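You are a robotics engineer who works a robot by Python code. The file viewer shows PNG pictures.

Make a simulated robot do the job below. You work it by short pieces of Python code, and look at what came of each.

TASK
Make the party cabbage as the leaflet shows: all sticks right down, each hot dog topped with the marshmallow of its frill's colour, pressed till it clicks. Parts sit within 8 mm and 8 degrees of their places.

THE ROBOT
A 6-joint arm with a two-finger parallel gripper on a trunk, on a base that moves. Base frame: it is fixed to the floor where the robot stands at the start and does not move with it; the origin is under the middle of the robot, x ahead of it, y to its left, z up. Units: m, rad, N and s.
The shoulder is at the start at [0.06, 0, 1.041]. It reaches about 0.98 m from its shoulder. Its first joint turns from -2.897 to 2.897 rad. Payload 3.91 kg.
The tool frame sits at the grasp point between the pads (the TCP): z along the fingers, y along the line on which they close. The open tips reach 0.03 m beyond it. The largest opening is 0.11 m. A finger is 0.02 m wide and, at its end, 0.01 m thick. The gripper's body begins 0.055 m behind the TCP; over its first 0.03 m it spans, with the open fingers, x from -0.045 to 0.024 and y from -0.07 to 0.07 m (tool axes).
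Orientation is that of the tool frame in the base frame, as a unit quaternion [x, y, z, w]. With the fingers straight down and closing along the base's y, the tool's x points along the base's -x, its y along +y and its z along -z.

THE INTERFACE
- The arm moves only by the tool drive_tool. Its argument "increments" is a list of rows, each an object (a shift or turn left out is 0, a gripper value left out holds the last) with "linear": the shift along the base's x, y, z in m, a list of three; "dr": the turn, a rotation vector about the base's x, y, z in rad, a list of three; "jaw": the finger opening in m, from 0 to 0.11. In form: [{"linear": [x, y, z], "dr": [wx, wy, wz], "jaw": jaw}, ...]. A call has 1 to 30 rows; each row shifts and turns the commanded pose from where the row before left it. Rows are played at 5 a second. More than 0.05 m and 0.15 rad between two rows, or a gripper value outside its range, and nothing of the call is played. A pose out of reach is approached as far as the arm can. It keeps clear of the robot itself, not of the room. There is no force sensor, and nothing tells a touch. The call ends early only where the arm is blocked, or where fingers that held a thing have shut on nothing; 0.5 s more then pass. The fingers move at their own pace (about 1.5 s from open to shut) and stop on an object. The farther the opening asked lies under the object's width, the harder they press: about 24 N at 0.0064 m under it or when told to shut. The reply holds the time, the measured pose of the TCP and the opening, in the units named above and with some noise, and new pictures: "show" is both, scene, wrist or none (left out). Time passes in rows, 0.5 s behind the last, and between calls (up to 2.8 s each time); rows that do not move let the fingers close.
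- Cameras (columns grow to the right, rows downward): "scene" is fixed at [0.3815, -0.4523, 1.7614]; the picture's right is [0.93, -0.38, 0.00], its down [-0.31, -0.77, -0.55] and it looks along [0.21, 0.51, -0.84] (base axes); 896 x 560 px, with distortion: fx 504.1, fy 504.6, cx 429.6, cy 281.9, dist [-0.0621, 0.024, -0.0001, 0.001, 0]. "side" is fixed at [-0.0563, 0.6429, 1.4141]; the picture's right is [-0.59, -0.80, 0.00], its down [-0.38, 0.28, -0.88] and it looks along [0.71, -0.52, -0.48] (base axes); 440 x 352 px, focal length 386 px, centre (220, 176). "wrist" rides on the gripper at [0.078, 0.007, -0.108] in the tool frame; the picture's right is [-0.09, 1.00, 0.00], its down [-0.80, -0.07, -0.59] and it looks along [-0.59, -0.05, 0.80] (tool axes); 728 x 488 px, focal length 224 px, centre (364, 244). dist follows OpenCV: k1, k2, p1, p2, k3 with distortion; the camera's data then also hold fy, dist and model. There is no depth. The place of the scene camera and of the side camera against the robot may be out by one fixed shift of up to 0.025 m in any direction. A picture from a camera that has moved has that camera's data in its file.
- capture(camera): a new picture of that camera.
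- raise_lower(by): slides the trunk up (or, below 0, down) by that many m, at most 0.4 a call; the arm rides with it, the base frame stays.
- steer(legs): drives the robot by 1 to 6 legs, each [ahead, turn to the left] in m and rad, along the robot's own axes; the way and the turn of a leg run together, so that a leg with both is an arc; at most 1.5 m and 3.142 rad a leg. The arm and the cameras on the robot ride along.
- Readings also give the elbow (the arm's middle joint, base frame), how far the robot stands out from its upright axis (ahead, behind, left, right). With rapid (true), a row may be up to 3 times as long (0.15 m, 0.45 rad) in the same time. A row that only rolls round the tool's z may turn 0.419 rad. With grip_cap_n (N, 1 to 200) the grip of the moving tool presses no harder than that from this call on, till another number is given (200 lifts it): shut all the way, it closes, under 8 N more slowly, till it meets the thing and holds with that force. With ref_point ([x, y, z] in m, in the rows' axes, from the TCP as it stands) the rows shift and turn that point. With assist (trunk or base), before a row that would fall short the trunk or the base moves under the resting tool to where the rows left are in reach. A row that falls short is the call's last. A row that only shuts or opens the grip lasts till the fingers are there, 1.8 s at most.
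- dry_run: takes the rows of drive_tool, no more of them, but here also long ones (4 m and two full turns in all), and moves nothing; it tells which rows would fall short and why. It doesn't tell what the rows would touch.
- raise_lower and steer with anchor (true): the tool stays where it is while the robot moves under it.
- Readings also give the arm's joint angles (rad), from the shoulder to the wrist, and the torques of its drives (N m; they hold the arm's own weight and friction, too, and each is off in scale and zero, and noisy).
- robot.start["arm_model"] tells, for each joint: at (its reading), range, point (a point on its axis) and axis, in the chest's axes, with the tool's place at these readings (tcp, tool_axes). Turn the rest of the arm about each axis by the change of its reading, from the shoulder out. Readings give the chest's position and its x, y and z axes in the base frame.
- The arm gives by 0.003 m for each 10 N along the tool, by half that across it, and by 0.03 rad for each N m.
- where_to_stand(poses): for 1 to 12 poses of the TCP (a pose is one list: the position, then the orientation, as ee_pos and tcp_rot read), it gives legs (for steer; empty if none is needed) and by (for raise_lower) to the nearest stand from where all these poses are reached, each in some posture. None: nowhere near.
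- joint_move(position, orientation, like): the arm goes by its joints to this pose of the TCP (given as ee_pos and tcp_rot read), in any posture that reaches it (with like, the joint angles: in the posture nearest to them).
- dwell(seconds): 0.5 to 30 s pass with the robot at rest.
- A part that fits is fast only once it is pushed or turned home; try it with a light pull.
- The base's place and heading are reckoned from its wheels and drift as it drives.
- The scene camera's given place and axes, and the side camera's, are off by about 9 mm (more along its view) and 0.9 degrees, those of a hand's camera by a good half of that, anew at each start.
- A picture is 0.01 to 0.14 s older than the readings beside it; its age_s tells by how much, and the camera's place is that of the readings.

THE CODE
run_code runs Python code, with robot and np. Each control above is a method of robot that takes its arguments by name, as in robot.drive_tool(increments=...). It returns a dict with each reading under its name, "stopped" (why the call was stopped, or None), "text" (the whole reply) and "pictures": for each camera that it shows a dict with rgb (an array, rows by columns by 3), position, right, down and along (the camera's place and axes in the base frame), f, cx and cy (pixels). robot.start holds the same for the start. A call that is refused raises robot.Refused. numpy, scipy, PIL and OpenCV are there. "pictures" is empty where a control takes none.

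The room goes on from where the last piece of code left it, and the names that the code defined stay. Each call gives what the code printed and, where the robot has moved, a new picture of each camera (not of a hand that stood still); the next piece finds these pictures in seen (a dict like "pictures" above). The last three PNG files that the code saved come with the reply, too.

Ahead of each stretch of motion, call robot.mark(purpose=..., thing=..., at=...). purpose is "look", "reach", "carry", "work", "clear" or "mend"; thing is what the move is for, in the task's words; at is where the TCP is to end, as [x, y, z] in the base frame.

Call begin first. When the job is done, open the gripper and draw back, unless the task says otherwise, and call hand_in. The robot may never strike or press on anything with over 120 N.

Request:
begin()

```text
The code runs in /workdir/runs/start0.
time: 0.0
ee_pos: [0.3684, 0.176, 1.1747]
tcp_rot: [0.0, 1.0, 0.001, 0.0]
gripper_width: 0.11
joint angles: [-0.518, -0.122, 0.0, 1.963, 0.0, 1.302, 0.518]
joint torques: [0.36, -7.65, 0.13, -8.46, 0.0, 0.01, 0.03]
elbow: [0.0496, -0.0054, 1.4424]
trunk travel left (down, up): [-0.466, 0.144]
robot x, y, heading: [0.0019, 0.0019, -0.001]
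stands out: [0.421, 0.26, 0.263, 0.263]
chest position: [0.0002, 0.0, 1.0411]
chest axes: [[1.0, 0.0, 0.0], [0.0, 1.0, 0.0], [0.0, 0.0, 1.0]]
at 0 s; pictures: scene, wrist, side
```

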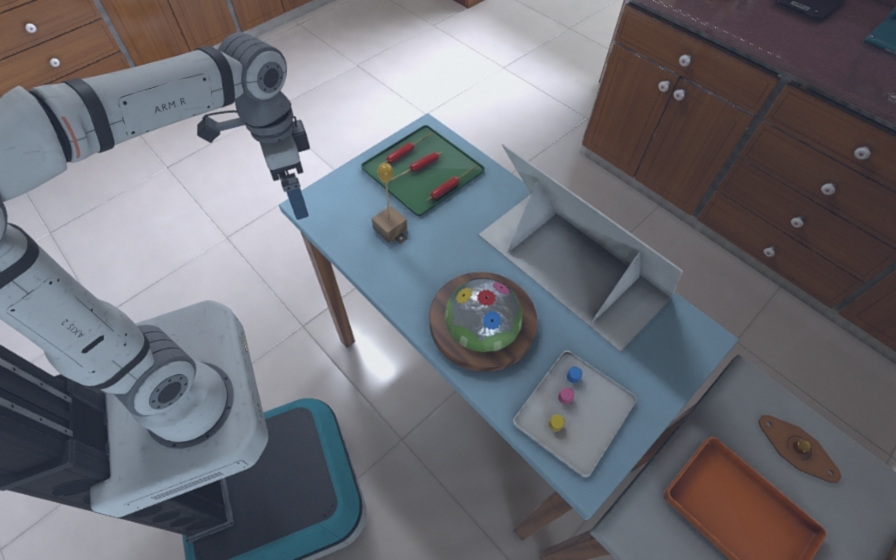

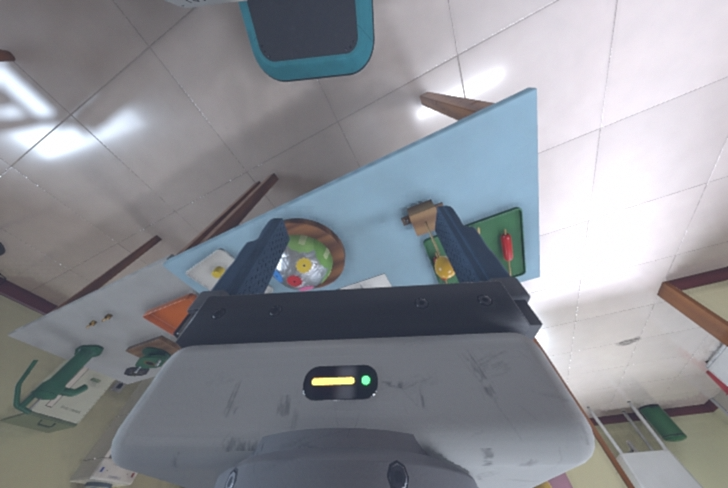

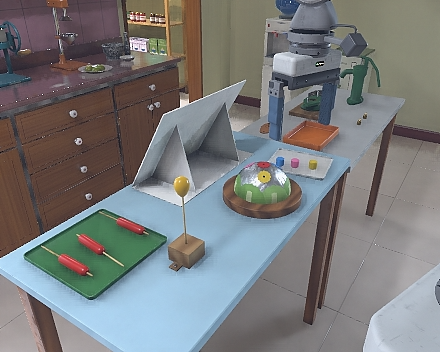

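```python
import cv2, json
from PIL import Image
S=robot.start
print(S.keys())
print(S['text'])
print(S['arm_model'])
for k,v in S['pictures'].items():
    print(k,{a:(b if a!='rgb' else b.shape) for a,b in v.items()})
def crop(img,x0,y0,x1,y1,s,name):
    im=Image.fromarray(np.asarray(img,dtype=np.uint8)[y0:y1,x0:x1]).resize(((x1-x0)*s,(y1-y0)*s),Image.BICUBIC); im.save(name)
sc=S['pictures']['scene']['rgb']
crop(sc,340,100,540,260,6,'a.png')
crop(sc,410,250,660,490,5,'b.png')
crop(S['pictures']['side']['rgb'],0,60,360,340,4,'c.png')
```

```text
dict_keys(['stopped', 'text', 'time', 'ee_pos', 'tcp_rot', 'gripper_width', 'joint angles', 'joint torques', 'elbow', 'trunk travel left (down, up)', 'robot x, y, heading', 'stands out', 'chest position', 'chest axes', 'pictures', 'arm_model'])
time: 0.0
ee_pos: [0.3684, 0.176, 1.1747]
tcp_rot: [0.0, 1.0, 0.001, 0.0]
gripper_width: 0.11
joint angles: [-0.518, -0.122, 0.0, 1.963, 0.0, 1.302, 0.518]
joint torques: [0.36, -7.65, 0.13, -8.46, 0.0, 0.01, 0.03]
elbow: [0.0496, -0.0054, 1.4424]
trunk travel left (down, up): [-0.466, 0.144]
robot x, y, heading: [0.0019, 0.0019, -0.001]
stands out: [0.421, 0.26, 0.263, 0.263]
chest position: [0.0002, 0.0, 1.0411]
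chest axes: [[1.0, 0.0, 0.0], [0.0, 1.0, 0.0], [0.0, 0.0, 1.0]]
{'at': [-0.51924, -0.12305, 0.0, 1.96262, 0.0, 1.30202, 0.51906], 'range': [[-2.86234, 2.86234], [-1.46608, 2.05949], [0.0, 0.0], [0.03491, 2.56563], [-2.86234, 2.86234], [-2.00713, 2.00713], [-3.00197, 3.00197]], 'point': [[0.06, 0.0, -0.1598], [0.06, 0.0, 0.0002], [0.0472, -0.0073, 0.1192], [0.0499, -0.0058, 0.4018], [0.1578, 0.0558, 0.4068], [0.3683, 0.1762, 0.3399], [0.3683, 0.1762, 0.2699]], 'axis': [[0.0, 0.0, -1.0], [-0.4962, 0.8682, 0.0], [0.0, 0.0, 0.0], [-0.4962, 0.8682, 0.0], [0.837, 0.4784, -0.2656], [-0.4962, 0.8682, 0.0], [0.0, 0.0, -1.0]], 'slides': [False, False, False, False, False, False, False], 'tcp': [0.3683, 0.1762, 0.1349], 'tool_axes': [[-1.0, -0.0001, 0.0], [-0.0001, 1.0, 0.0], [0.0, 0.0, -1.0]]}
scene {'position': array([ 0.3815, -0.4523,  1.7614]), 'right': array([ 0.9269, -0.3753,  0.    ]), 'down': array([-0.3138, -0.7749, -0.5487]), 'along': array([ 0.2059,  0.5086, -0.836 ]), 'f': 504.1, 'cx': 429.6, 'cy': 281.9, 'fy': 504.6, 'dist': array([-0.0621,  0.024 , -0.0001,  0.001 ,  0.    ]), 'model': 'radial', 'age_s': 0.111, 'rgb': (560, 896, 3)}
wrist {'position': array([0.2899, 0.1819, 1.2828]), 'right': array([8.710e-02, 9.962e-01, 6.000e-04]), 'down': array([ 0.8011, -0.0704,  0.5942]), 'along': array([ 0.592 , -0.0513, -0.8042]), 'f': 224.0, 'cx': 364.0, 'cy': 244.0, 'age_s': 0.105, 'rgb': (488, 728, 3)}
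side {'position': array([-0.0563,  0.6429,  1.4141]), 'right': array([-0.5941, -0.8044,  0.    ]), 'down': array([-0.3832,  0.283 , -0.8792]), 'along': array([ 0.7072, -0.5224, -0.4764]), 'f': 386.0, 'cx': 220.0, 'cy': 176.0, 'age_s': 0.107, 'rgb': (352, 440, 3)}
at 0 s; pictures: a.png, b.png, c.png
```

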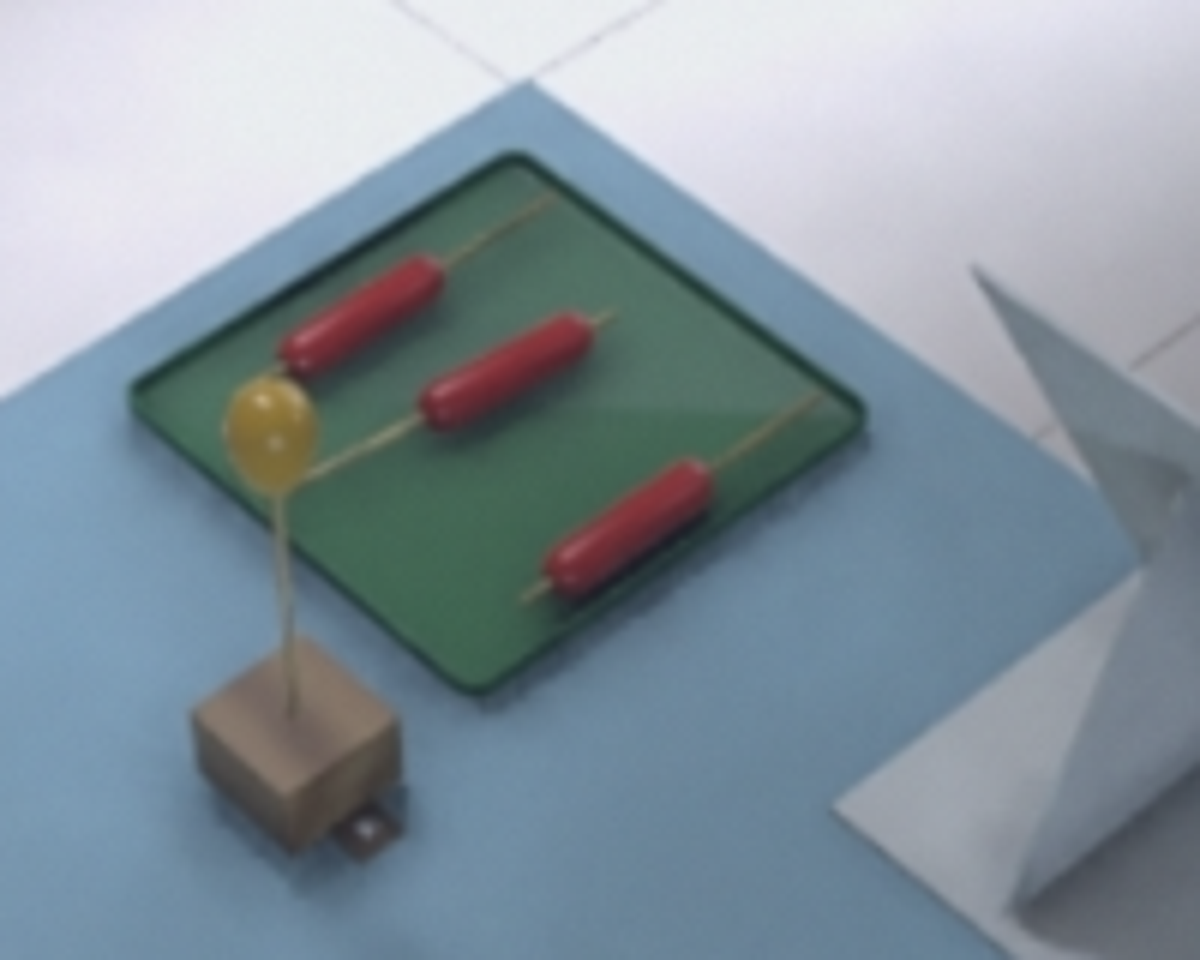

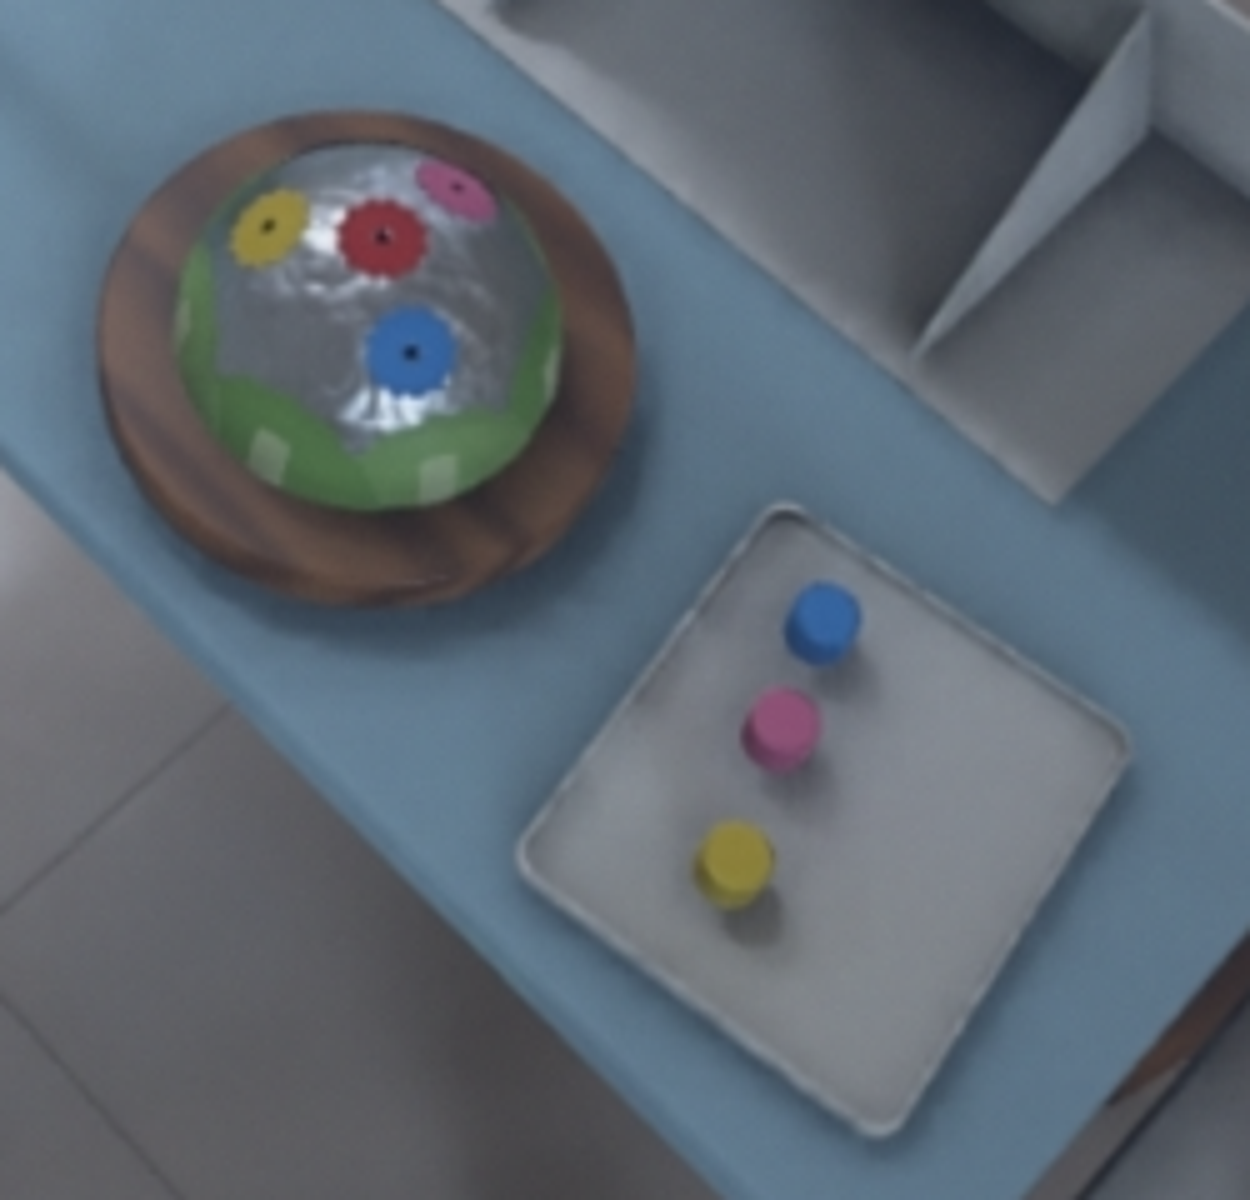

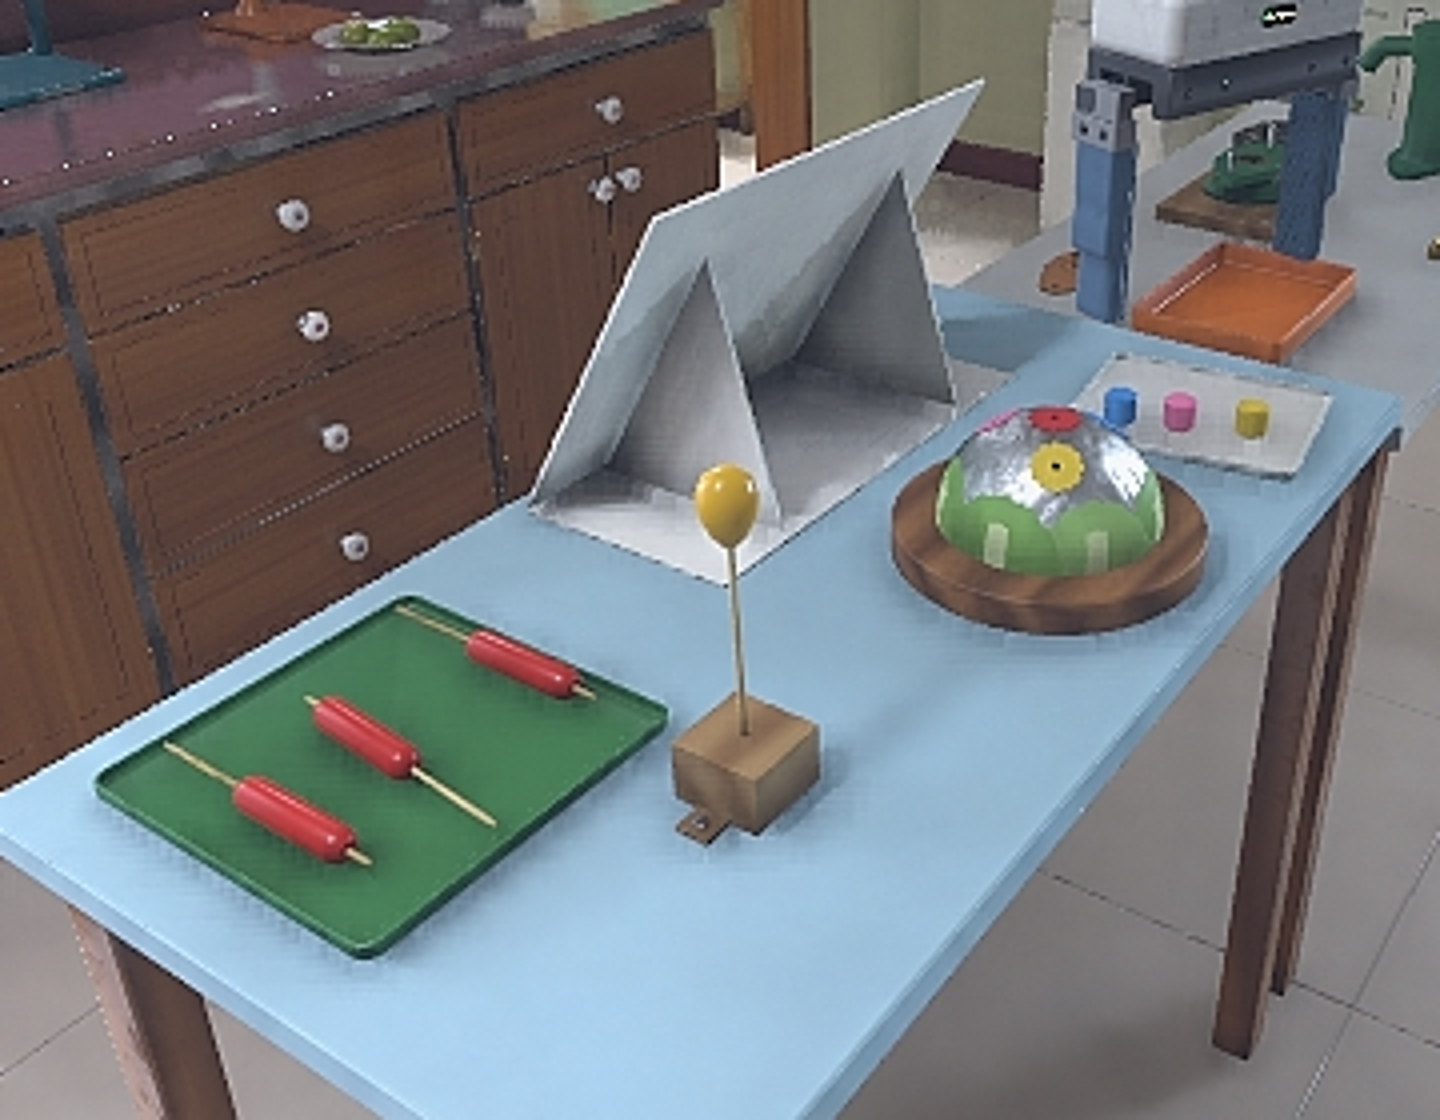

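```python
from scipy.spatial.transform import Rotation as Rot
from scipy.optimize import least_squares
def cap(cam,n=1):
    ims=[];
    for i in range(n):
        r=robot.capture(camera=cam); p=r['pictures'][cam]; ims.append(p['rgb'].astype(np.float32))
    p=dict(p); p['rgb']=np.clip(np.mean(ims,0),0,255); p['r']={k:v for k,v in r.items() if k!='pictures'}
    return p
sc0=cap('scene',8); sd0=cap('side',8); wr0=cap('wrist',8)
print(sc0['r']['text'])
print({k:v for k,v in wr0.items() if k not in('rgb','r')})
def camR(c): return np.array([c['right'],c['down'],c['along']],float)
def ray(c,uv):
    u,v=uv
    fx=c['f'];fy=c.get('fy',fx)
    if 'dist' in c:
        K=np.array([[fx,0,c['cx']],[0,fy,c['cy']],[0,0,1]])
        x,y=cv2.undistortPoints(np.array([[[u,v]]],float),K,np.array(c['dist'],float))[0,0]
    else: x,y=(u-c['cx'])/fx,(v-c['cy'])/fy
    d=camR(c).T@np.array([x,y,1]); return np.array(c['position'],float),d/np.linalg.norm(d)
def proj(c,P):
    P=np.asarray(P,float); q=(P-np.array(c['position']))@camR(c).T
    x=q[...,0]/q[...,2];y=q[...,1]/q[...,2]
    if 'dist' in c:
        k1,k2,p1,p2,k3=c['dist'];r2=x*x+y*y;k=1+k1*r2+k2*r2*r2+k3*r2**3
        x,y=x*k+2*p1*x*y+p2*(r2+2*x*x), y*k+p1*(r2+2*y*y)+2*p2*x*y
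    return np.stack([c['f']*x+c['cx'],c.get('fy',c['f'])*y+c['cy']],-1)
def tri(obs):
    A=np.zeros((3,3));b=np.zeros(3)
    for c,uv in obs:
        o,d=ray(c,uv);M=np.eye(3)-np.outer(d,d);A+=M;b+=M@o
    P=np.linalg.solve(A,b)
    return P,[np.round(proj(c,P)-uv,1) for c,uv in obs]
def onz(c,uv,z):
    o,d=ray(c,uv);return o+d*(z-o[2])/d[2]
def crop(c,x0,y0,x1,y1,s,name,pts=None,grid=10,gain=1):
    img=c['rgb'] if isinstance(c,dict) else c
    a=np.clip(np.asarray(img,np.float32)[y0:y1,x0:x1]*gain,0,255)
    a=cv2.resize(a,None,fx=s,fy=s,interpolation=cv2.INTER_CUBIC); a=np.ascontiguousarray(np.clip(a,0,255).astype(np.uint8))
    if grid:
        for x in range((x0//grid+1)*grid,x1,grid):
            X=int((x-x0+.5)*s); cv2.line(a,(X,0),(X,8),(255,255,0),1); cv2.putText(a,str(x),(X-12,20),0,0.38,(255,255,0),1)
        for y in range((y0//grid+1)*grid,y1,grid):
            Y=int((y-y0+.5)*s); cv2.line(a,(0,Y),(8,Y),(255,255,0),1); cv2.putText(a,str(y),(10,Y+4),0,0.38,(255,255,0),1)
    if pts is not None:
        for u,v in np.asarray(pts).reshape(-1,2):
            if np.isfinite(u) and abs(u)<1e4 and abs(v)<1e4: cv2.circle(a,(int(round((u-x0+.5)*s-.5)),int(round((v-y0+.5)*s-.5))),2,(0,255,0),-1)
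    Image.fromarray(a).save(name)
def uncrop(x0,y0,s): return lambda X,Y:(x0+(X+.5)/s-.5,y0+(Y+.5)/s-.5)
A=uncrop(340,100,6);B=uncrop(410,250,5);C=uncrop(0,60,4)
np.set_printoptions(precision=4,suppress=True,linewidth=150)
pairs={'red':(B(382,236),C(1055,418)),'yellow':(B(268,227),C(1056,466)),'balloon':(A(271,432),C(727,503)),
'blockhole':(A(292,715),C(745,734)),'mblue':(B(823,622),C(1121,406)),'mpink':(B(782,730),C(1180,412)),'myel':(B(735,864),C(1252,418)),
'h1long':(A(553,198),C(166,744)),'h2short':(A(617,314),C(305,698)),'h3short':(A(522,601),C(595,696)),'h3long':(A(822,395),C(396,608)),
'leafTL':(A(974,263),C(655,217)),'leafbase':(A(832,806),C(727,585)),'leafTR':((682,271),C(985,79)),'tablecorner':((585,519),C(1400,398))}
for k,(a,b) in pairs.items():
    print(k,*tri([(sc0,a),(sd0,b)]))
crop(wr0,150,170,560,310,3,'a.png',grid=20)
crop(sc0,460,130,760,370,4,'b.png',grid=20)
```

```text
taken
{'position': array([0.2899, 0.1819, 1.2828]), 'right': array([8.710e-02, 9.962e-01, 6.000e-04]), 'down': array([ 0.8011, -0.0704,  0.5942]), 'along': array([ 0.592 , -0.0513, -0.8042]), 'f': 224.0, 'cx': 364.0, 'cy': 244.0, 'age_s': 0.105}
red [ 0.6629 -0.0284  0.9309] [array([-3.4,  5.3]), array([-3.5, -2.6])]
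yellow [0.6287 0.0003 0.9161] [array([-3.3,  5. ]), array([-3.5, -2.5])]
balloon [0.5759 0.2874 1.0083] [array([-1.9,  4.1]), array([-3.2, -2.9])]
blockhole [0.5714 0.2882 0.8572] [array([-2.4,  4.1]), array([-3.7, -3. ])]
mblue [ 0.7745 -0.2077  0.8445] [array([-4.1,  6. ]), array([-3.4, -2.4])]
mpink [ 0.7375 -0.2396  0.844 ] [array([-4.3,  6.1]), array([-3.5, -2.3])]
myel [ 0.6943 -0.2783  0.8442] [array([-4.8,  6.6]), array([-3.9, -2.3])]
h1long [0.7926 0.5553 0.833 ] [array([-1.1,  2.9]), array([-2.6, -2.4])]
h2short [0.7894 0.4736 0.8328] [array([-1.2,  3.1]), array([-2.6, -2.4])]
h3short [0.6843 0.3285 0.8345] [array([-2.,  4.]), array([-3.3, -2.8])]
h3long [0.8503 0.3913 0.8351] [array([-1.4,  3.3]), array([-2.4, -2.3])]
leafTL [0.7955 0.1994 1.0866] [array([-1.1,  3. ]), array([-1.6, -1.8])]
leafbase [0.7582 0.189  0.826 ] [array([-2.5,  4.7]), array([-3.3, -2.9])]
leafTR [ 0.9287 -0.1848  1.0902] [array([-2.3,  4.3]), array([-1.6, -1.7])]
tablecorner [ 0.6642 -0.4402  0.8255] [array([-4.6,  6.1]), array([-3.4, -1.7])]
at 0 s; pictures: a.png, b.png
```

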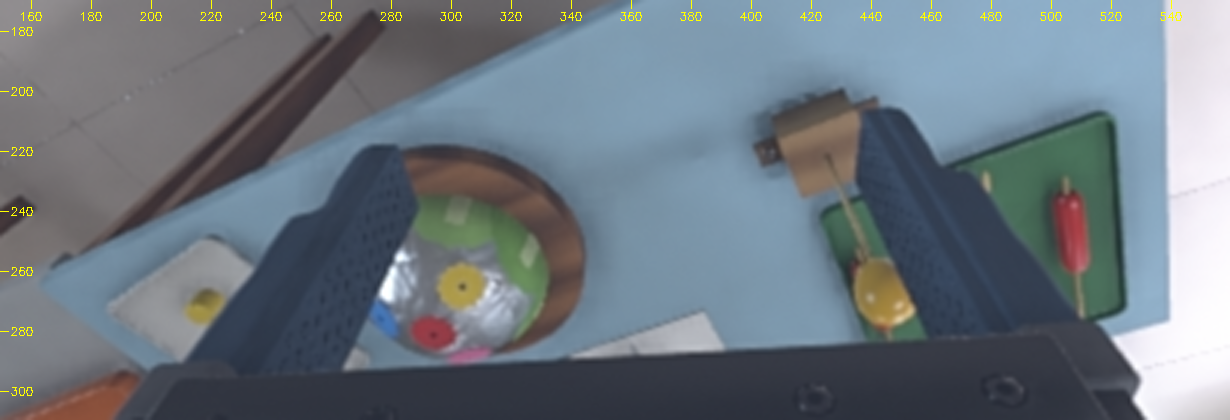

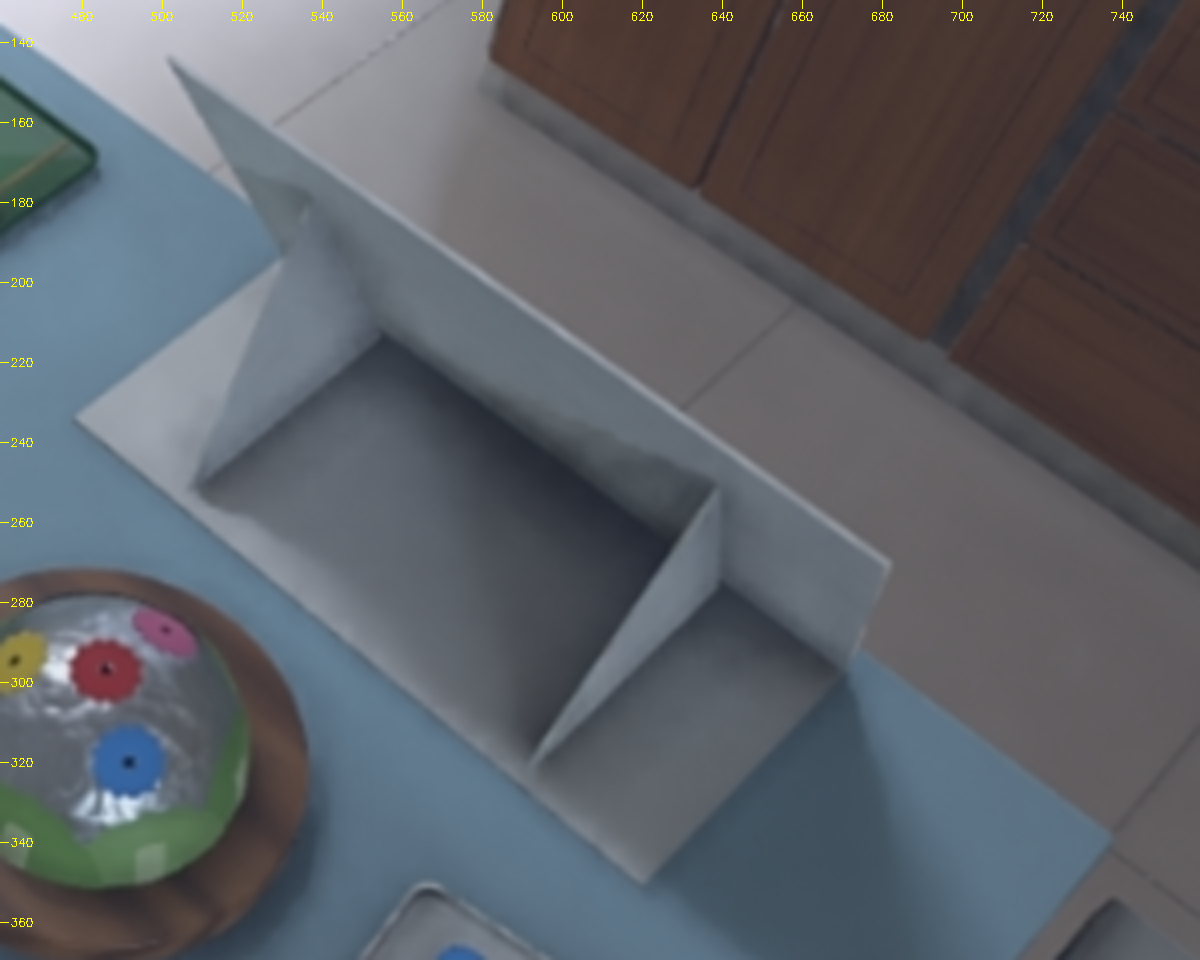

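```python
AM=S['arm_model']
JI=[0,1,3,4,5,6]
def fk(q,chest=np.array([0,0,1.0411]),hd=0.0,allp=False):
    T=np.eye(4);pts=[]
    for i in JI:
        ax=np.array(AM['axis'][i]);ax=ax/np.linalg.norm(ax);p=np.array(AM['point'][i])
        pts.append(T[:3,:3]@p+T[:3,3])
        R=Rot.from_rotvec(ax*(q[i]-AM['at'][i])).as_matrix()
        M=np.eye(4);M[:3,:3]=R;M[:3,3]=p-R@p;T=T@M
    Rb=Rot.from_euler('z',hd).as_matrix()
    P=Rb@(T[:3,:3]@np.array(AM['tcp'])+T[:3,3])+chest;R=Rb@T[:3,:3]@np.array(AM['tool_axes']).T
    if allp: return P,R,[Rb@p+chest for p in pts]
    return P,R
RNG=np.array(AM['range'])
def ik(P,R,q0,chest,hd=0.0):
    def f(x):
        q=np.zeros(7);q[JI]=x;p,r=fk(q,chest,hd)
        return np.r_[p-P,0.3*Rot.from_matrix(r@R.T).as_rotvec()]
    s=least_squares(f,np.clip(np.array(q0)[JI],RNG[JI,0]+1e-4,RNG[JI,1]-1e-4),bounds=(RNG[JI,0],RNG[JI,1]))
    q=np.zeros(7);q[JI]=s.x;return q,np.linalg.norm(s.fun)
print(fk(S['joint angles']))
for z in (0.8,0.85,0.88):
    print('chest',z,[onz(sc0,p,z) for p in [(215,301),(238,315),(266,435),(250,465),(95,500)]])
for z in (0.15,0.25):
    print('base',z,[onz(sc0,p,z) for p in [(305,399),(330,410),(362,500),(345,540)]])
print('table',[onz(sc0,p,0.823) for p in [(280,206),(428,113),(737,338),(585,517)]])
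print('legs',[onz(sc0,p,0) for p in [(348,345),(520,538)]])
print('leaf bottom',tri([(sc0,(530,194)),(sd0,C(528,510))]),onz(sc0,(671,298),0.826))
print('counter',[onz(sc0,p,0.9) for p in [(625,3),(896,140)]],[onz(sc0,p,0.0) for p in [(580,152),(896,368)]])
```

```text
(array([0.3686, 0.1758, 1.1755]), array([[-1.    ,  0.0001, -0.0012],
       [ 0.0001,  1.    , -0.0007],
       [ 0.0012, -0.0007, -1.    ]]))
chest 0.8 [array([0.1509, 0.2664, 0.8   ]), array([0.1933, 0.2104, 0.8   ]), array([ 0.1946, -0.0753,  0.8   ]), array([ 0.1541, -0.12  ,  0.8   ]), array([-0.126 , -0.0787,  0.8   ])]
chest 0.85 [array([0.1629, 0.229 , 0.85  ]), array([0.2031, 0.176 , 0.85  ]), array([ 0.2044, -0.0949,  0.85  ]), array([ 0.166 , -0.1373,  0.85  ]), array([-0.0996, -0.0981,  0.85  ])]
chest 0.88 [array([0.1701, 0.2066, 0.88  ]), array([0.209 , 0.1553, 0.88  ]), array([ 0.2102, -0.1067,  0.88  ]), array([ 0.1731, -0.1477,  0.88  ]), array([-0.0838, -0.1098,  0.88  ])]
base 0.15 [array([0.217 , 0.2511, 0.15  ]), array([0.2845, 0.1836, 0.15  ]), array([ 0.2954, -0.1221,  0.15  ]), array([ 0.215 , -0.2086,  0.15  ])]
base 0.25 [array([0.2273, 0.2074, 0.25  ]), array([0.2905, 0.1441, 0.25  ]), array([ 0.3008, -0.1426,  0.25  ]), array([ 0.2253, -0.2238,  0.25  ])]
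table [array([0.3519, 0.4679, 0.823 ]), array([0.8262, 0.6588, 0.823 ]), array([ 1.1614, -0.2566,  0.823 ]), array([ 0.679, -0.432,  0.823])]
legs [array([0.4127, 0.4672, 0.    ]), array([ 0.7163, -0.3885,  0.    ])]
leaf bottom (array([0.9346, 0.2565, 0.8271]), [array([-1.7,  3.7]), array([-2.4, -2.3])]) [ 1.0881 -0.1218  0.826 ]
counter [array([1.6122, 0.8562, 0.9   ]), array([1.8932, 0.0252, 0.9   ])] [array([1.8194, 1.0637, 0.    ]), array([ 2.3419, -0.43  ,  0.    ])]
at 0 s; pictures: none, as the robot has not moved
```

```python
def unit(v): v=np.array(v,float); return v/np.linalg.norm(v)
def Rxz(x,z):
    z=unit(z);x=np.array(x,float);x=unit(x-z*(x@z));return np.array([x,np.cross(z,x),z]).T
def az(a): a=np.radians(a); return np.array([np.cos(a),np.sin(a),0])
UP=np.array([0,0,1.])
R0=Rot.from_quat(S['tcp_rot']).as_matrix()
cT_p=R0.T@(wr0['position']-np.array(S['ee_pos'])); cT_R=camR(wr0)@R0
print(cT_p,cT_R)
def wcam(P,R):
    M=cT_R@R.T; return dict(position=P+R@cT_p,right=M[0],down=M[1],along=M[2],f=224.,cx=364.,cy=244.)
LC=np.array([[0.80,0.205,1.088],[0.94,-0.185,1.088],[1.08,-0.13,0.826],[0.94,0.257,0.826]])
nf=unit(az(20)*np.cos(np.radians(30))+UP*0.5)
ch=np.array([0.192,0.049,1.0411]);hd=0.5
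rng=np.random.default_rng(0)
def evalq(q,ch):
    P,R,pts=fk(q,ch,hd,True);c=wcam(P,R)
    # clearance to leaflet
    def dl(p):
        a=LC[0];e1=LC[1]-a;e2=LC[3]-a
        s=np.clip((p-a)@e1/(e1@e1),0,1);t=np.clip((p-a)@e2/(e2@e2),0,1);return np.linalg.norm(p-a-s*e1-t*e2)
    cl=min([dl(P+R@np.array([0,y,0.03])) for y in(-.065,.065)]+[dl(P+R@np.array([-.05,y,z])) for y in(-.1,.1) for z in (-.055,-.12)]+[dl(pts[3]+(pts[4]-pts[3])*t)-.06 for t in np.linspace(0,1,5)])
    if ((LC-c['position'])@c['along']).min()<0.02: return -10,None
    uv=proj(c,LC)
    pen=np.maximum(0,uv[:,1]-275).sum()+np.maximum(0,8-uv[:,1]).sum()+np.maximum(0,np.abs(uv[:,0]-364)-350).sum()
    res=[]
    for p in LC*0.8+0.2*LC.mean(0):
        J=np.array([proj(c,p+unit(LC[1]-LC[0])*.001)-proj(c,p),proj(c,p+unit(LC[3]-LC[0])*.001)-proj(c,p)]);res.append(np.linalg.svd(J)[1][1])
    return min(res)+0.3*np.mean(res)-pen*0.01-max(0,0.05-cl)*20,(P,R,uv,res,cl)
from scipy.optimize import minimize
for dz in (0,0.1):
  for j7 in(-2.9,2.9):
    chz=ch+UP*dz
    def f(x):
        q=np.zeros(7);q[JI]=x;return -evalq(q,chz)[0]
    b=[(a+.08,b-.08) for a,b in RNG[JI]];b[2]=(0.5,2.4)
    s=minimize(f,[0.45,0.9,0.7,0,1.5,j7],bounds=b,method='Nelder-Mead',options=dict(maxfev=1500))
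    q=np.zeros(7);q[JI]=s.x;print(dz,q,evalq(q,chz))
```

```text
[ 0.0785  0.0061 -0.1081] [[-0.0871  0.9962  0.0014]
 [-0.8011 -0.0692 -0.5943]
 [-0.592  -0.0529  0.8041]]
0 [ 0.4039  0.7143  0.      0.6241 -0.0004  1.6766 -2.922 ] (np.float64(0.38733769016316777), (array([0.9094, 0.1418, 1.2373]), array([[ 0.9846, -0.1216,  0.1256],
       [-0.1241, -0.9922,  0.0117],
       [ 0.1232, -0.0271, -0.992 ]]), array([[341.5519, 264.1813],
       [713.9981,  76.2152],
       [512.4412,   8.0179],
       [317.5834, 147.8794]]), [np.float64(0.5157861897673954), np.float64(0.6726593523067806), np.float64(0.31665106793479786), np.float64(0.2553073901511579)], np.float64(0.13043692467080978)))
0 [ 0.4381  0.8738  0.      0.6452 -0.0003  1.8385  2.7644] (np.float64(0.8969873594134323), (array([0.898 , 0.1182, 1.1257]), array([[ 0.8837,  0.4165, -0.2138],
       [ 0.4236, -0.9057, -0.0136],
       [-0.1993, -0.0786, -0.9768]]), array([[245.4205, 251.8397],
       [713.9729, 275.0001],
       [639.8666,   7.9938],
       [284.6131,   8.0016]]), [np.float64(0.9750832888944494), np.float64(0.9752881623336928), np.float64(0.6733732335595936), np.float64(0.6514141344331034)], np.float64(0.05110893835021883)))
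0.1 [ 0.4027  0.8028  0.      0.7545  0.0002  1.5184 -2.9219] (np.float64(0.43072542124539936), (array([0.9383, 0.1455, 1.2302]), array([[ 0.9904, -0.1217,  0.0656],
       [-0.1224, -0.9925,  0.0066],
       [ 0.0643, -0.0145, -0.9978]]), array([[346.8112, 274.5765],
       [713.9948, 101.2118],
       [518.2179,   8.027 ],
       [318.0271, 150.3494]]), [np.float64(0.5428141099544054), np.float64(0.7286674310084101), np.float64(0.3656190595961242), np.float64(0.2864584894916083)], np.float64(0.13866448324700903)))
0.1 [ 0.3953  0.9597  0.      0.7349 -0.0001  1.7208  2.8088] (np.float64(0.948671944975819), (array([0.9067, 0.1473, 1.1343]), array([[ 0.8708,  0.4115, -0.2689],
       [ 0.4199, -0.9071, -0.0284],
       [-0.2556, -0.0882, -0.9628]]), array([[280.28  , 252.2192],
       [710.997 , 275.006 ],
       [662.0086,   8.0202],
       [306.4767,   8.008 ]]), [np.float64(0.9314092325762254), np.float64(0.944358184678741), np.float64(0.7323691255103107), np.float64(0.70057875189268)], np.float64(0.07033189627916786)))
at 0 s; pictures: none, as the robot has not moved
```

```python
robot.mark(purpose="reach",thing="hot dogs",at=[0.431,0.38,1.175])
r=robot.steer(legs=[[0.2,0.5]])
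print(r['text'])
sc1=cap('scene',8); sd1=cap('side',8); wr1=cap('wrist',8)
print(sc1['position'],sd1['position'],wr1['position'])
print(wr1['r'].keys())
a=robot.capture(camera='wrist')['pictures']['wrist'];b=robot.capture(camera='wrist')['pictures']['wrist']
print(np.abs(a['rgb'].astype(float)-b['rgb']).mean(),a['position'],b['position'])
```

```text
time: 2.5
ee_pos: [0.4353, 0.3686, 1.1755]
tcp_rot: [-0.246, 0.969, 0.0, 0.0]
gripper_width: 0.11
joint angles: [-0.518, -0.122, 0.0, 1.963, 0.0, 1.302, 0.518]
joint torques: [0.23, -7.85, 0.42, -8.48, 0.03, 0.06, -0.01]
elbow: [0.2432, 0.0594, 1.4395]
trunk travel left (down, up): [-0.466, 0.144]
robot x, y, heading: [0.1943, 0.0367, 0.497]
stands out: [0.422, 0.26, 0.263, 0.263]
chest position: [0.1973, 0.0371, 1.0409]
chest axes: [[0.8792, 0.4765, -0.0003], [-0.4765, 0.8792, 0.0], [0.0002, 0.0001, 1.0]]
[ 0.3815 -0.4524  1.7614] [-0.0564  0.6428  1.4141] [0.3646 0.3374 1.2827]
dict_keys(['stopped', 'text', 'taken'])
11.84384476520747 [0.3646 0.3374 1.2827] [0.3646 0.3374 1.2827]
at 2 s; pictures: scene, wrist, side
```

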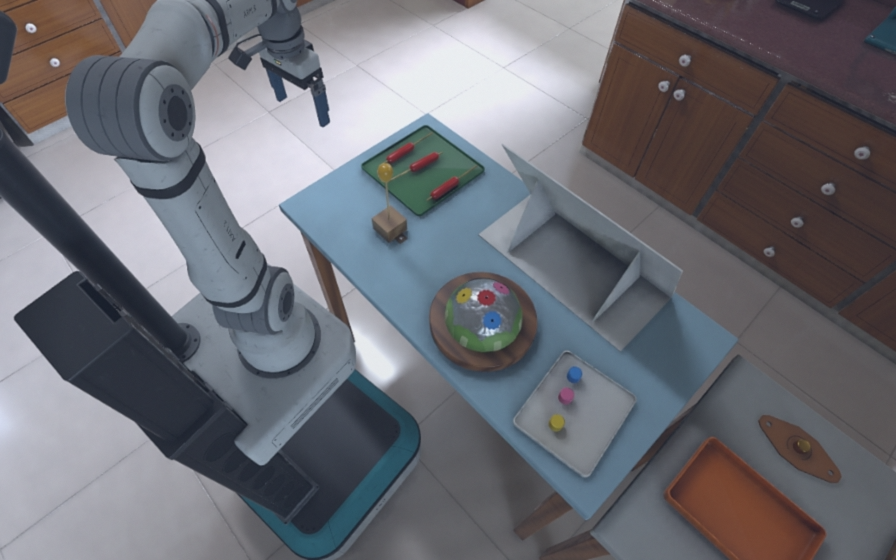

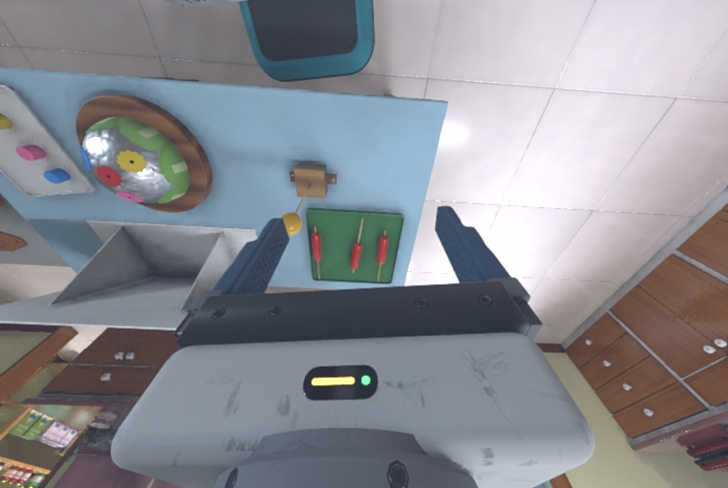

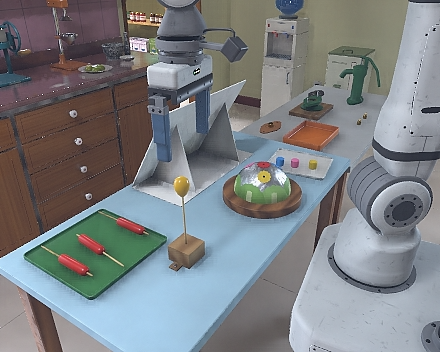

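```python
from scipy.interpolate import PchipInterpolator, CubicSpline
from scipy.spatial.transform import Slerp
ST={'r':r}
def upd(r):
    ST['r']=r; ST['P']=np.array(r['ee_pos']); ST['R']=Rot.from_quat(r['tcp_rot']).as_matrix(); ST['q']=np.array(r['joint angles'])
    ST['ch']=np.array(r['chest position']); a=r['chest axes'][0]; ST['hd']=np.arctan2(a[1],a[0])
upd(r); CMD={'P':ST['P'].copy(),'R':ST['R'].copy()}
print(r['ee_pos'],r['tcp_rot'])
def plan(wps,v=0.035,w=0.12,P0=None,R0=None,ease=True):
    """flowing path through the waypoints [(P,R),...] -> list of poses"""
    Ps=[CMD['P'] if P0 is None else P0]+[np.array(p,float) for p,_ in wps]; Rs=Rot.from_matrix([CMD['R'] if R0 is None else R0]+[R for _,R in wps])
    L=[max(np.linalg.norm(Ps[i+1]-Ps[i])/v,(Rs[i+1]*Rs[i].inv()).magnitude()/w,1e-3) for i in range(len(wps))]
    t=np.r_[0,np.cumsum(L)]; N=400; tt=np.linspace(0,t[-1],N)
    PP=np.stack([np.interp(tt,t,np.array(Ps)[:,k]) for k in range(3)],1)
    Q=Slerp(t,Rs)(np.clip(tt,0,t[-1])).as_quat()
    for i in range(1,N):
        if Q[i]@Q[i-1]<0: Q[i]*=-1
    if len(wps)>1:
        from scipy.ndimage import uniform_filter1d
        k=max(1,int(min(1.0,0.6*min(L))/t[-1]*N))
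        def sm(X):
            E=np.r_[2*X[0]-X[k:0:-1],X,2*X[-1]-X[-2:-k-2:-1]];return uniform_filter1d(E,2*k+1,axis=0)[k:-k]
        PP=sm(PP);Q=sm(Q)
    n=int(np.ceil(t[-1]))+(1 if ease and t[-1]>2 else 0); wt=np.ones(n)
    if ease and n>3: wt[0]=wt[-1]=0.5
    s=np.cumsum(wt)/wt.sum()*t[-1]
    return [(np.array([np.interp(x,tt,PP[:,k]) for k in range(3)]),Rot.from_quat([np.interp(x,tt,Q[:,k]) for k in range(4)]).as_matrix()) for x in s]
def rows_of(poses,jaw=None):
    P,R=CMD['P'],CMD['R'];out=[]
    for i,(p,r_) in enumerate(poses):
        d={'linear':[float(x) for x in p-P],'dr':[float(x) for x in Rot.from_matrix(r_@R.T).as_rotvec()]}
        if jaw is not None: d['jaw']=float(jaw)
        out.append(d);P,R=p,r_
    return out
def check(poses,every=3):
    q=ST['q']
    for i,(p,R) in enumerate(poses):
        q2,e=ik(p,R,q,ST['ch'],ST['hd']);dq=np.abs(q2-q).max();q=q2
        if i%every==0 or i==len(poses)-1 or e>1e-3 or dq>0.35: print(i,p,np.round(q[JI],2),'ERR %.3f'%e if e>1e-3 else '','JUMP %.2f'%dq if dq>0.35 else '')
    return q
def go(poses,jaw=None,**kw):
    for i in range(0,len(poses),30):
        seg=poses[i:i+30]
        r=robot.drive_tool(increments=rows_of(seg,jaw),**kw);upd(r)
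        CMD['P'],CMD['R']=seg[-1][0].copy(),seg[-1][1].copy()
        print('t',r['time'],'pos',ST['P'],'err',np.round((ST['P']-CMD['P'])*1000,1),'mm rot',np.round(np.degrees(Rot.from_matrix(ST['R']@CMD['R'].T).as_rotvec()),2),'w',r['gripper_width'],'q',np.round(ST['q'][JI],2),'tq',r['joint torques'],'chz',ST['ch'][2])
        if r['stopped']:
            print('STOPPED',r['text']);CMD['P'],CMD['R']=ST['P'].copy(),ST['R'].copy();return False
    return True
def wcap(n=6):
    c=cap('wrist',n);c['P']=ST['P'].copy();c['R']=ST['R'].copy();c['cP']=CMD['P'].copy();c['cR']=CMD['R'].copy();c['q']=ST['q'].copy();c['w']=ST['r']['gripper_width'];return c
def tilt(xaz,t):
    """tool x toward azimuth xaz, fingers tilted t degrees from straight down toward that azimuth"""
    t=np.radians(t);return Rxz(az(xaz)*np.cos(t)+UP*np.sin(t),az(xaz)*np.sin(t)-UP*np.cos(t))
wr1.update(P=ST['P'].copy(),R=ST['R'].copy());wr0.update(P=np.array(S['ee_pos']),R=R0)
print(tri([(wr0,(294,281)),(wr1,(108,176))]),tri([(wr0,(444,266)),(wr1,(291,224))]),tri([(wr0,(425.5,221)),(wr1,(310,185))]))
pa=plan([((0.62,0.17,1.19),tilt(130,0))],w=0.135)
pb=plan([((0.83,0.08,1.19),tilt(50,-3)),((0.915,0.055,1.155),tilt(20,-10))],w=0.135,P0=pa[-1][0],R0=pa[-1][1])
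check(pa+pb)
print(robot.dry_run(increments=rows_of(pa+pb))['text'])
```

```text
[0.4353, 0.3686, 1.1755] [-0.246, 0.969, 0.0, 0.0]
(array([ 0.6745, -0.0246,  0.8923]), [array([ 0.1, -0.3]), array([-0.3,  0.3])]) (array([0.5829, 0.3051, 0.9737]), [array([-0.2,  0.9]), array([ 0.7, -0.8])]) (array([0.5793, 0.3046, 0.8178]), [array([-0.3,  0.9]), array([ 0.7, -0.8])])
0 [0.4437 0.3596 1.1762] [-0.49 -0.13  1.97 -0.    1.3   0.55]  
3 [0.4941 0.3054 1.1801] [-0.28 -0.16  1.98 -0.    1.32  0.72]  
6 [0.5444 0.2512 1.1841] [-0.07 -0.14  1.96 -0.    1.33  0.87]  
9 [0.5948 0.1971 1.188 ] [ 0.13 -0.09  1.9   0.    1.33  1.05]  
12 [0.6297 0.1658 1.19  ] [ 0.24 -0.03  1.83 -0.    1.34  1.2 ]  
15 [0.6878 0.1409 1.19  ] [ 0.32  0.1   1.69 -0.02  1.37  1.51]  
18 [0.746 0.116 1.19 ] [ 0.38  0.24  1.5  -0.03  1.42  1.83]  
21 [0.8042 0.0911 1.19  ] [ 0.44  0.39  1.28 -0.04  1.5   2.16]  
24 [0.864 0.07  1.176] [ 0.47  0.61  0.97 -0.05  1.64  2.5 ]  
27 [0.915 0.055 1.155] [ 0.49  0.92  0.47 -0.06  1.92  2.78]  
every row is in reach
at 2 s; pictures: scene, wrist, side
```

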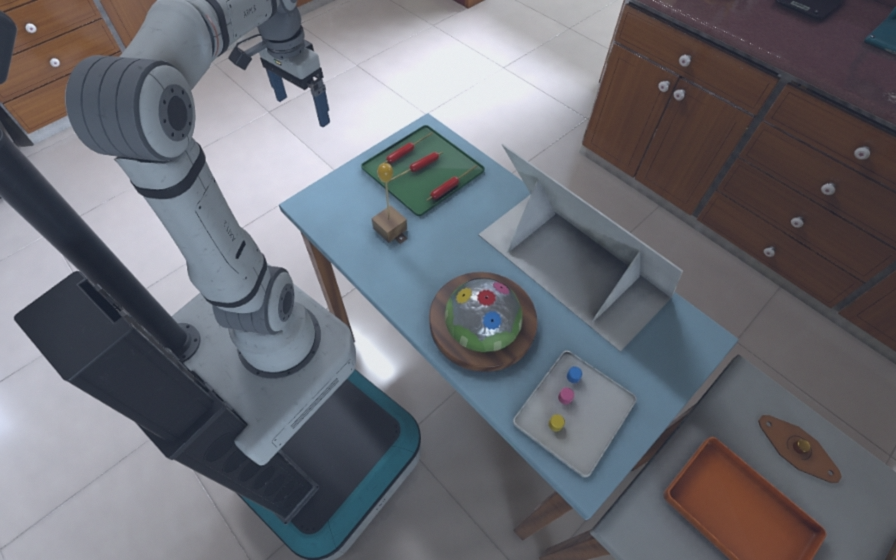

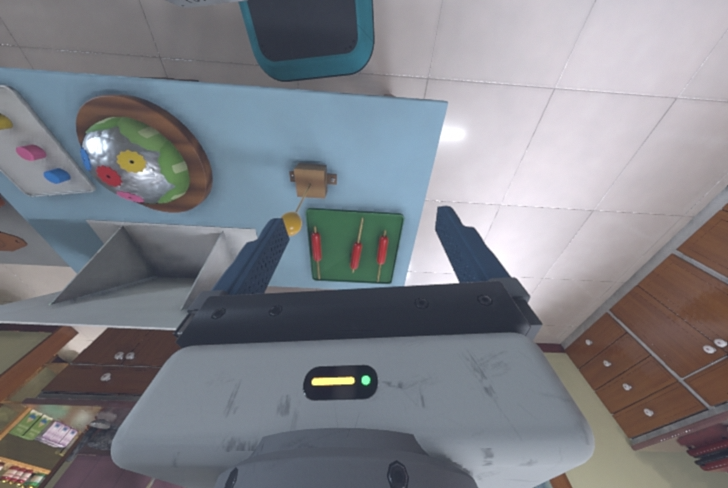

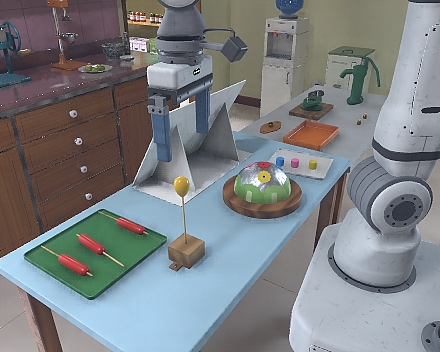

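```python
robot.mark(purpose="look",thing="leaflet",at=[0.915,0.055,1.155])
go(pa); wr2=wcap(); sc2=cap('scene',4); sd2=cap('side',4)
go(pb); wr3=wcap(10); sc3=cap('scene',4); sd3=cap('side',4)
crop(wr2,0,0,728,400,2,'a.png',grid=20)
crop(wr3,0,0,728,320,2,'b.png',grid=0)
```

```text
t 5.3 pos [0.6202 0.1686 1.191 ] err [ 0.2 -1.4  1. ] mm rot [-0.06  0.15 -0.21] w 0.11 q [ 0.23 -0.05  1.85 -0.    1.35  1.15] tq [0.15, -9.56, 0.17, -8.16, -0.07, -0.09, 0.1] chz 1.0406
t 8.9 pos [0.9163 0.0539 1.156 ] err [ 1.3 -1.1  1. ] mm rot [-0.11  0.   -0.1 ] w 0.11 q [ 0.5   0.95  0.41 -0.07  1.95  2.78] tq [0.34, -27.97, 0.25, -7.89, -0.17, 0.08, -0.02] chz 1.0406
at 9 s; pictures: scene, wrist, side, a.png, b.png
```

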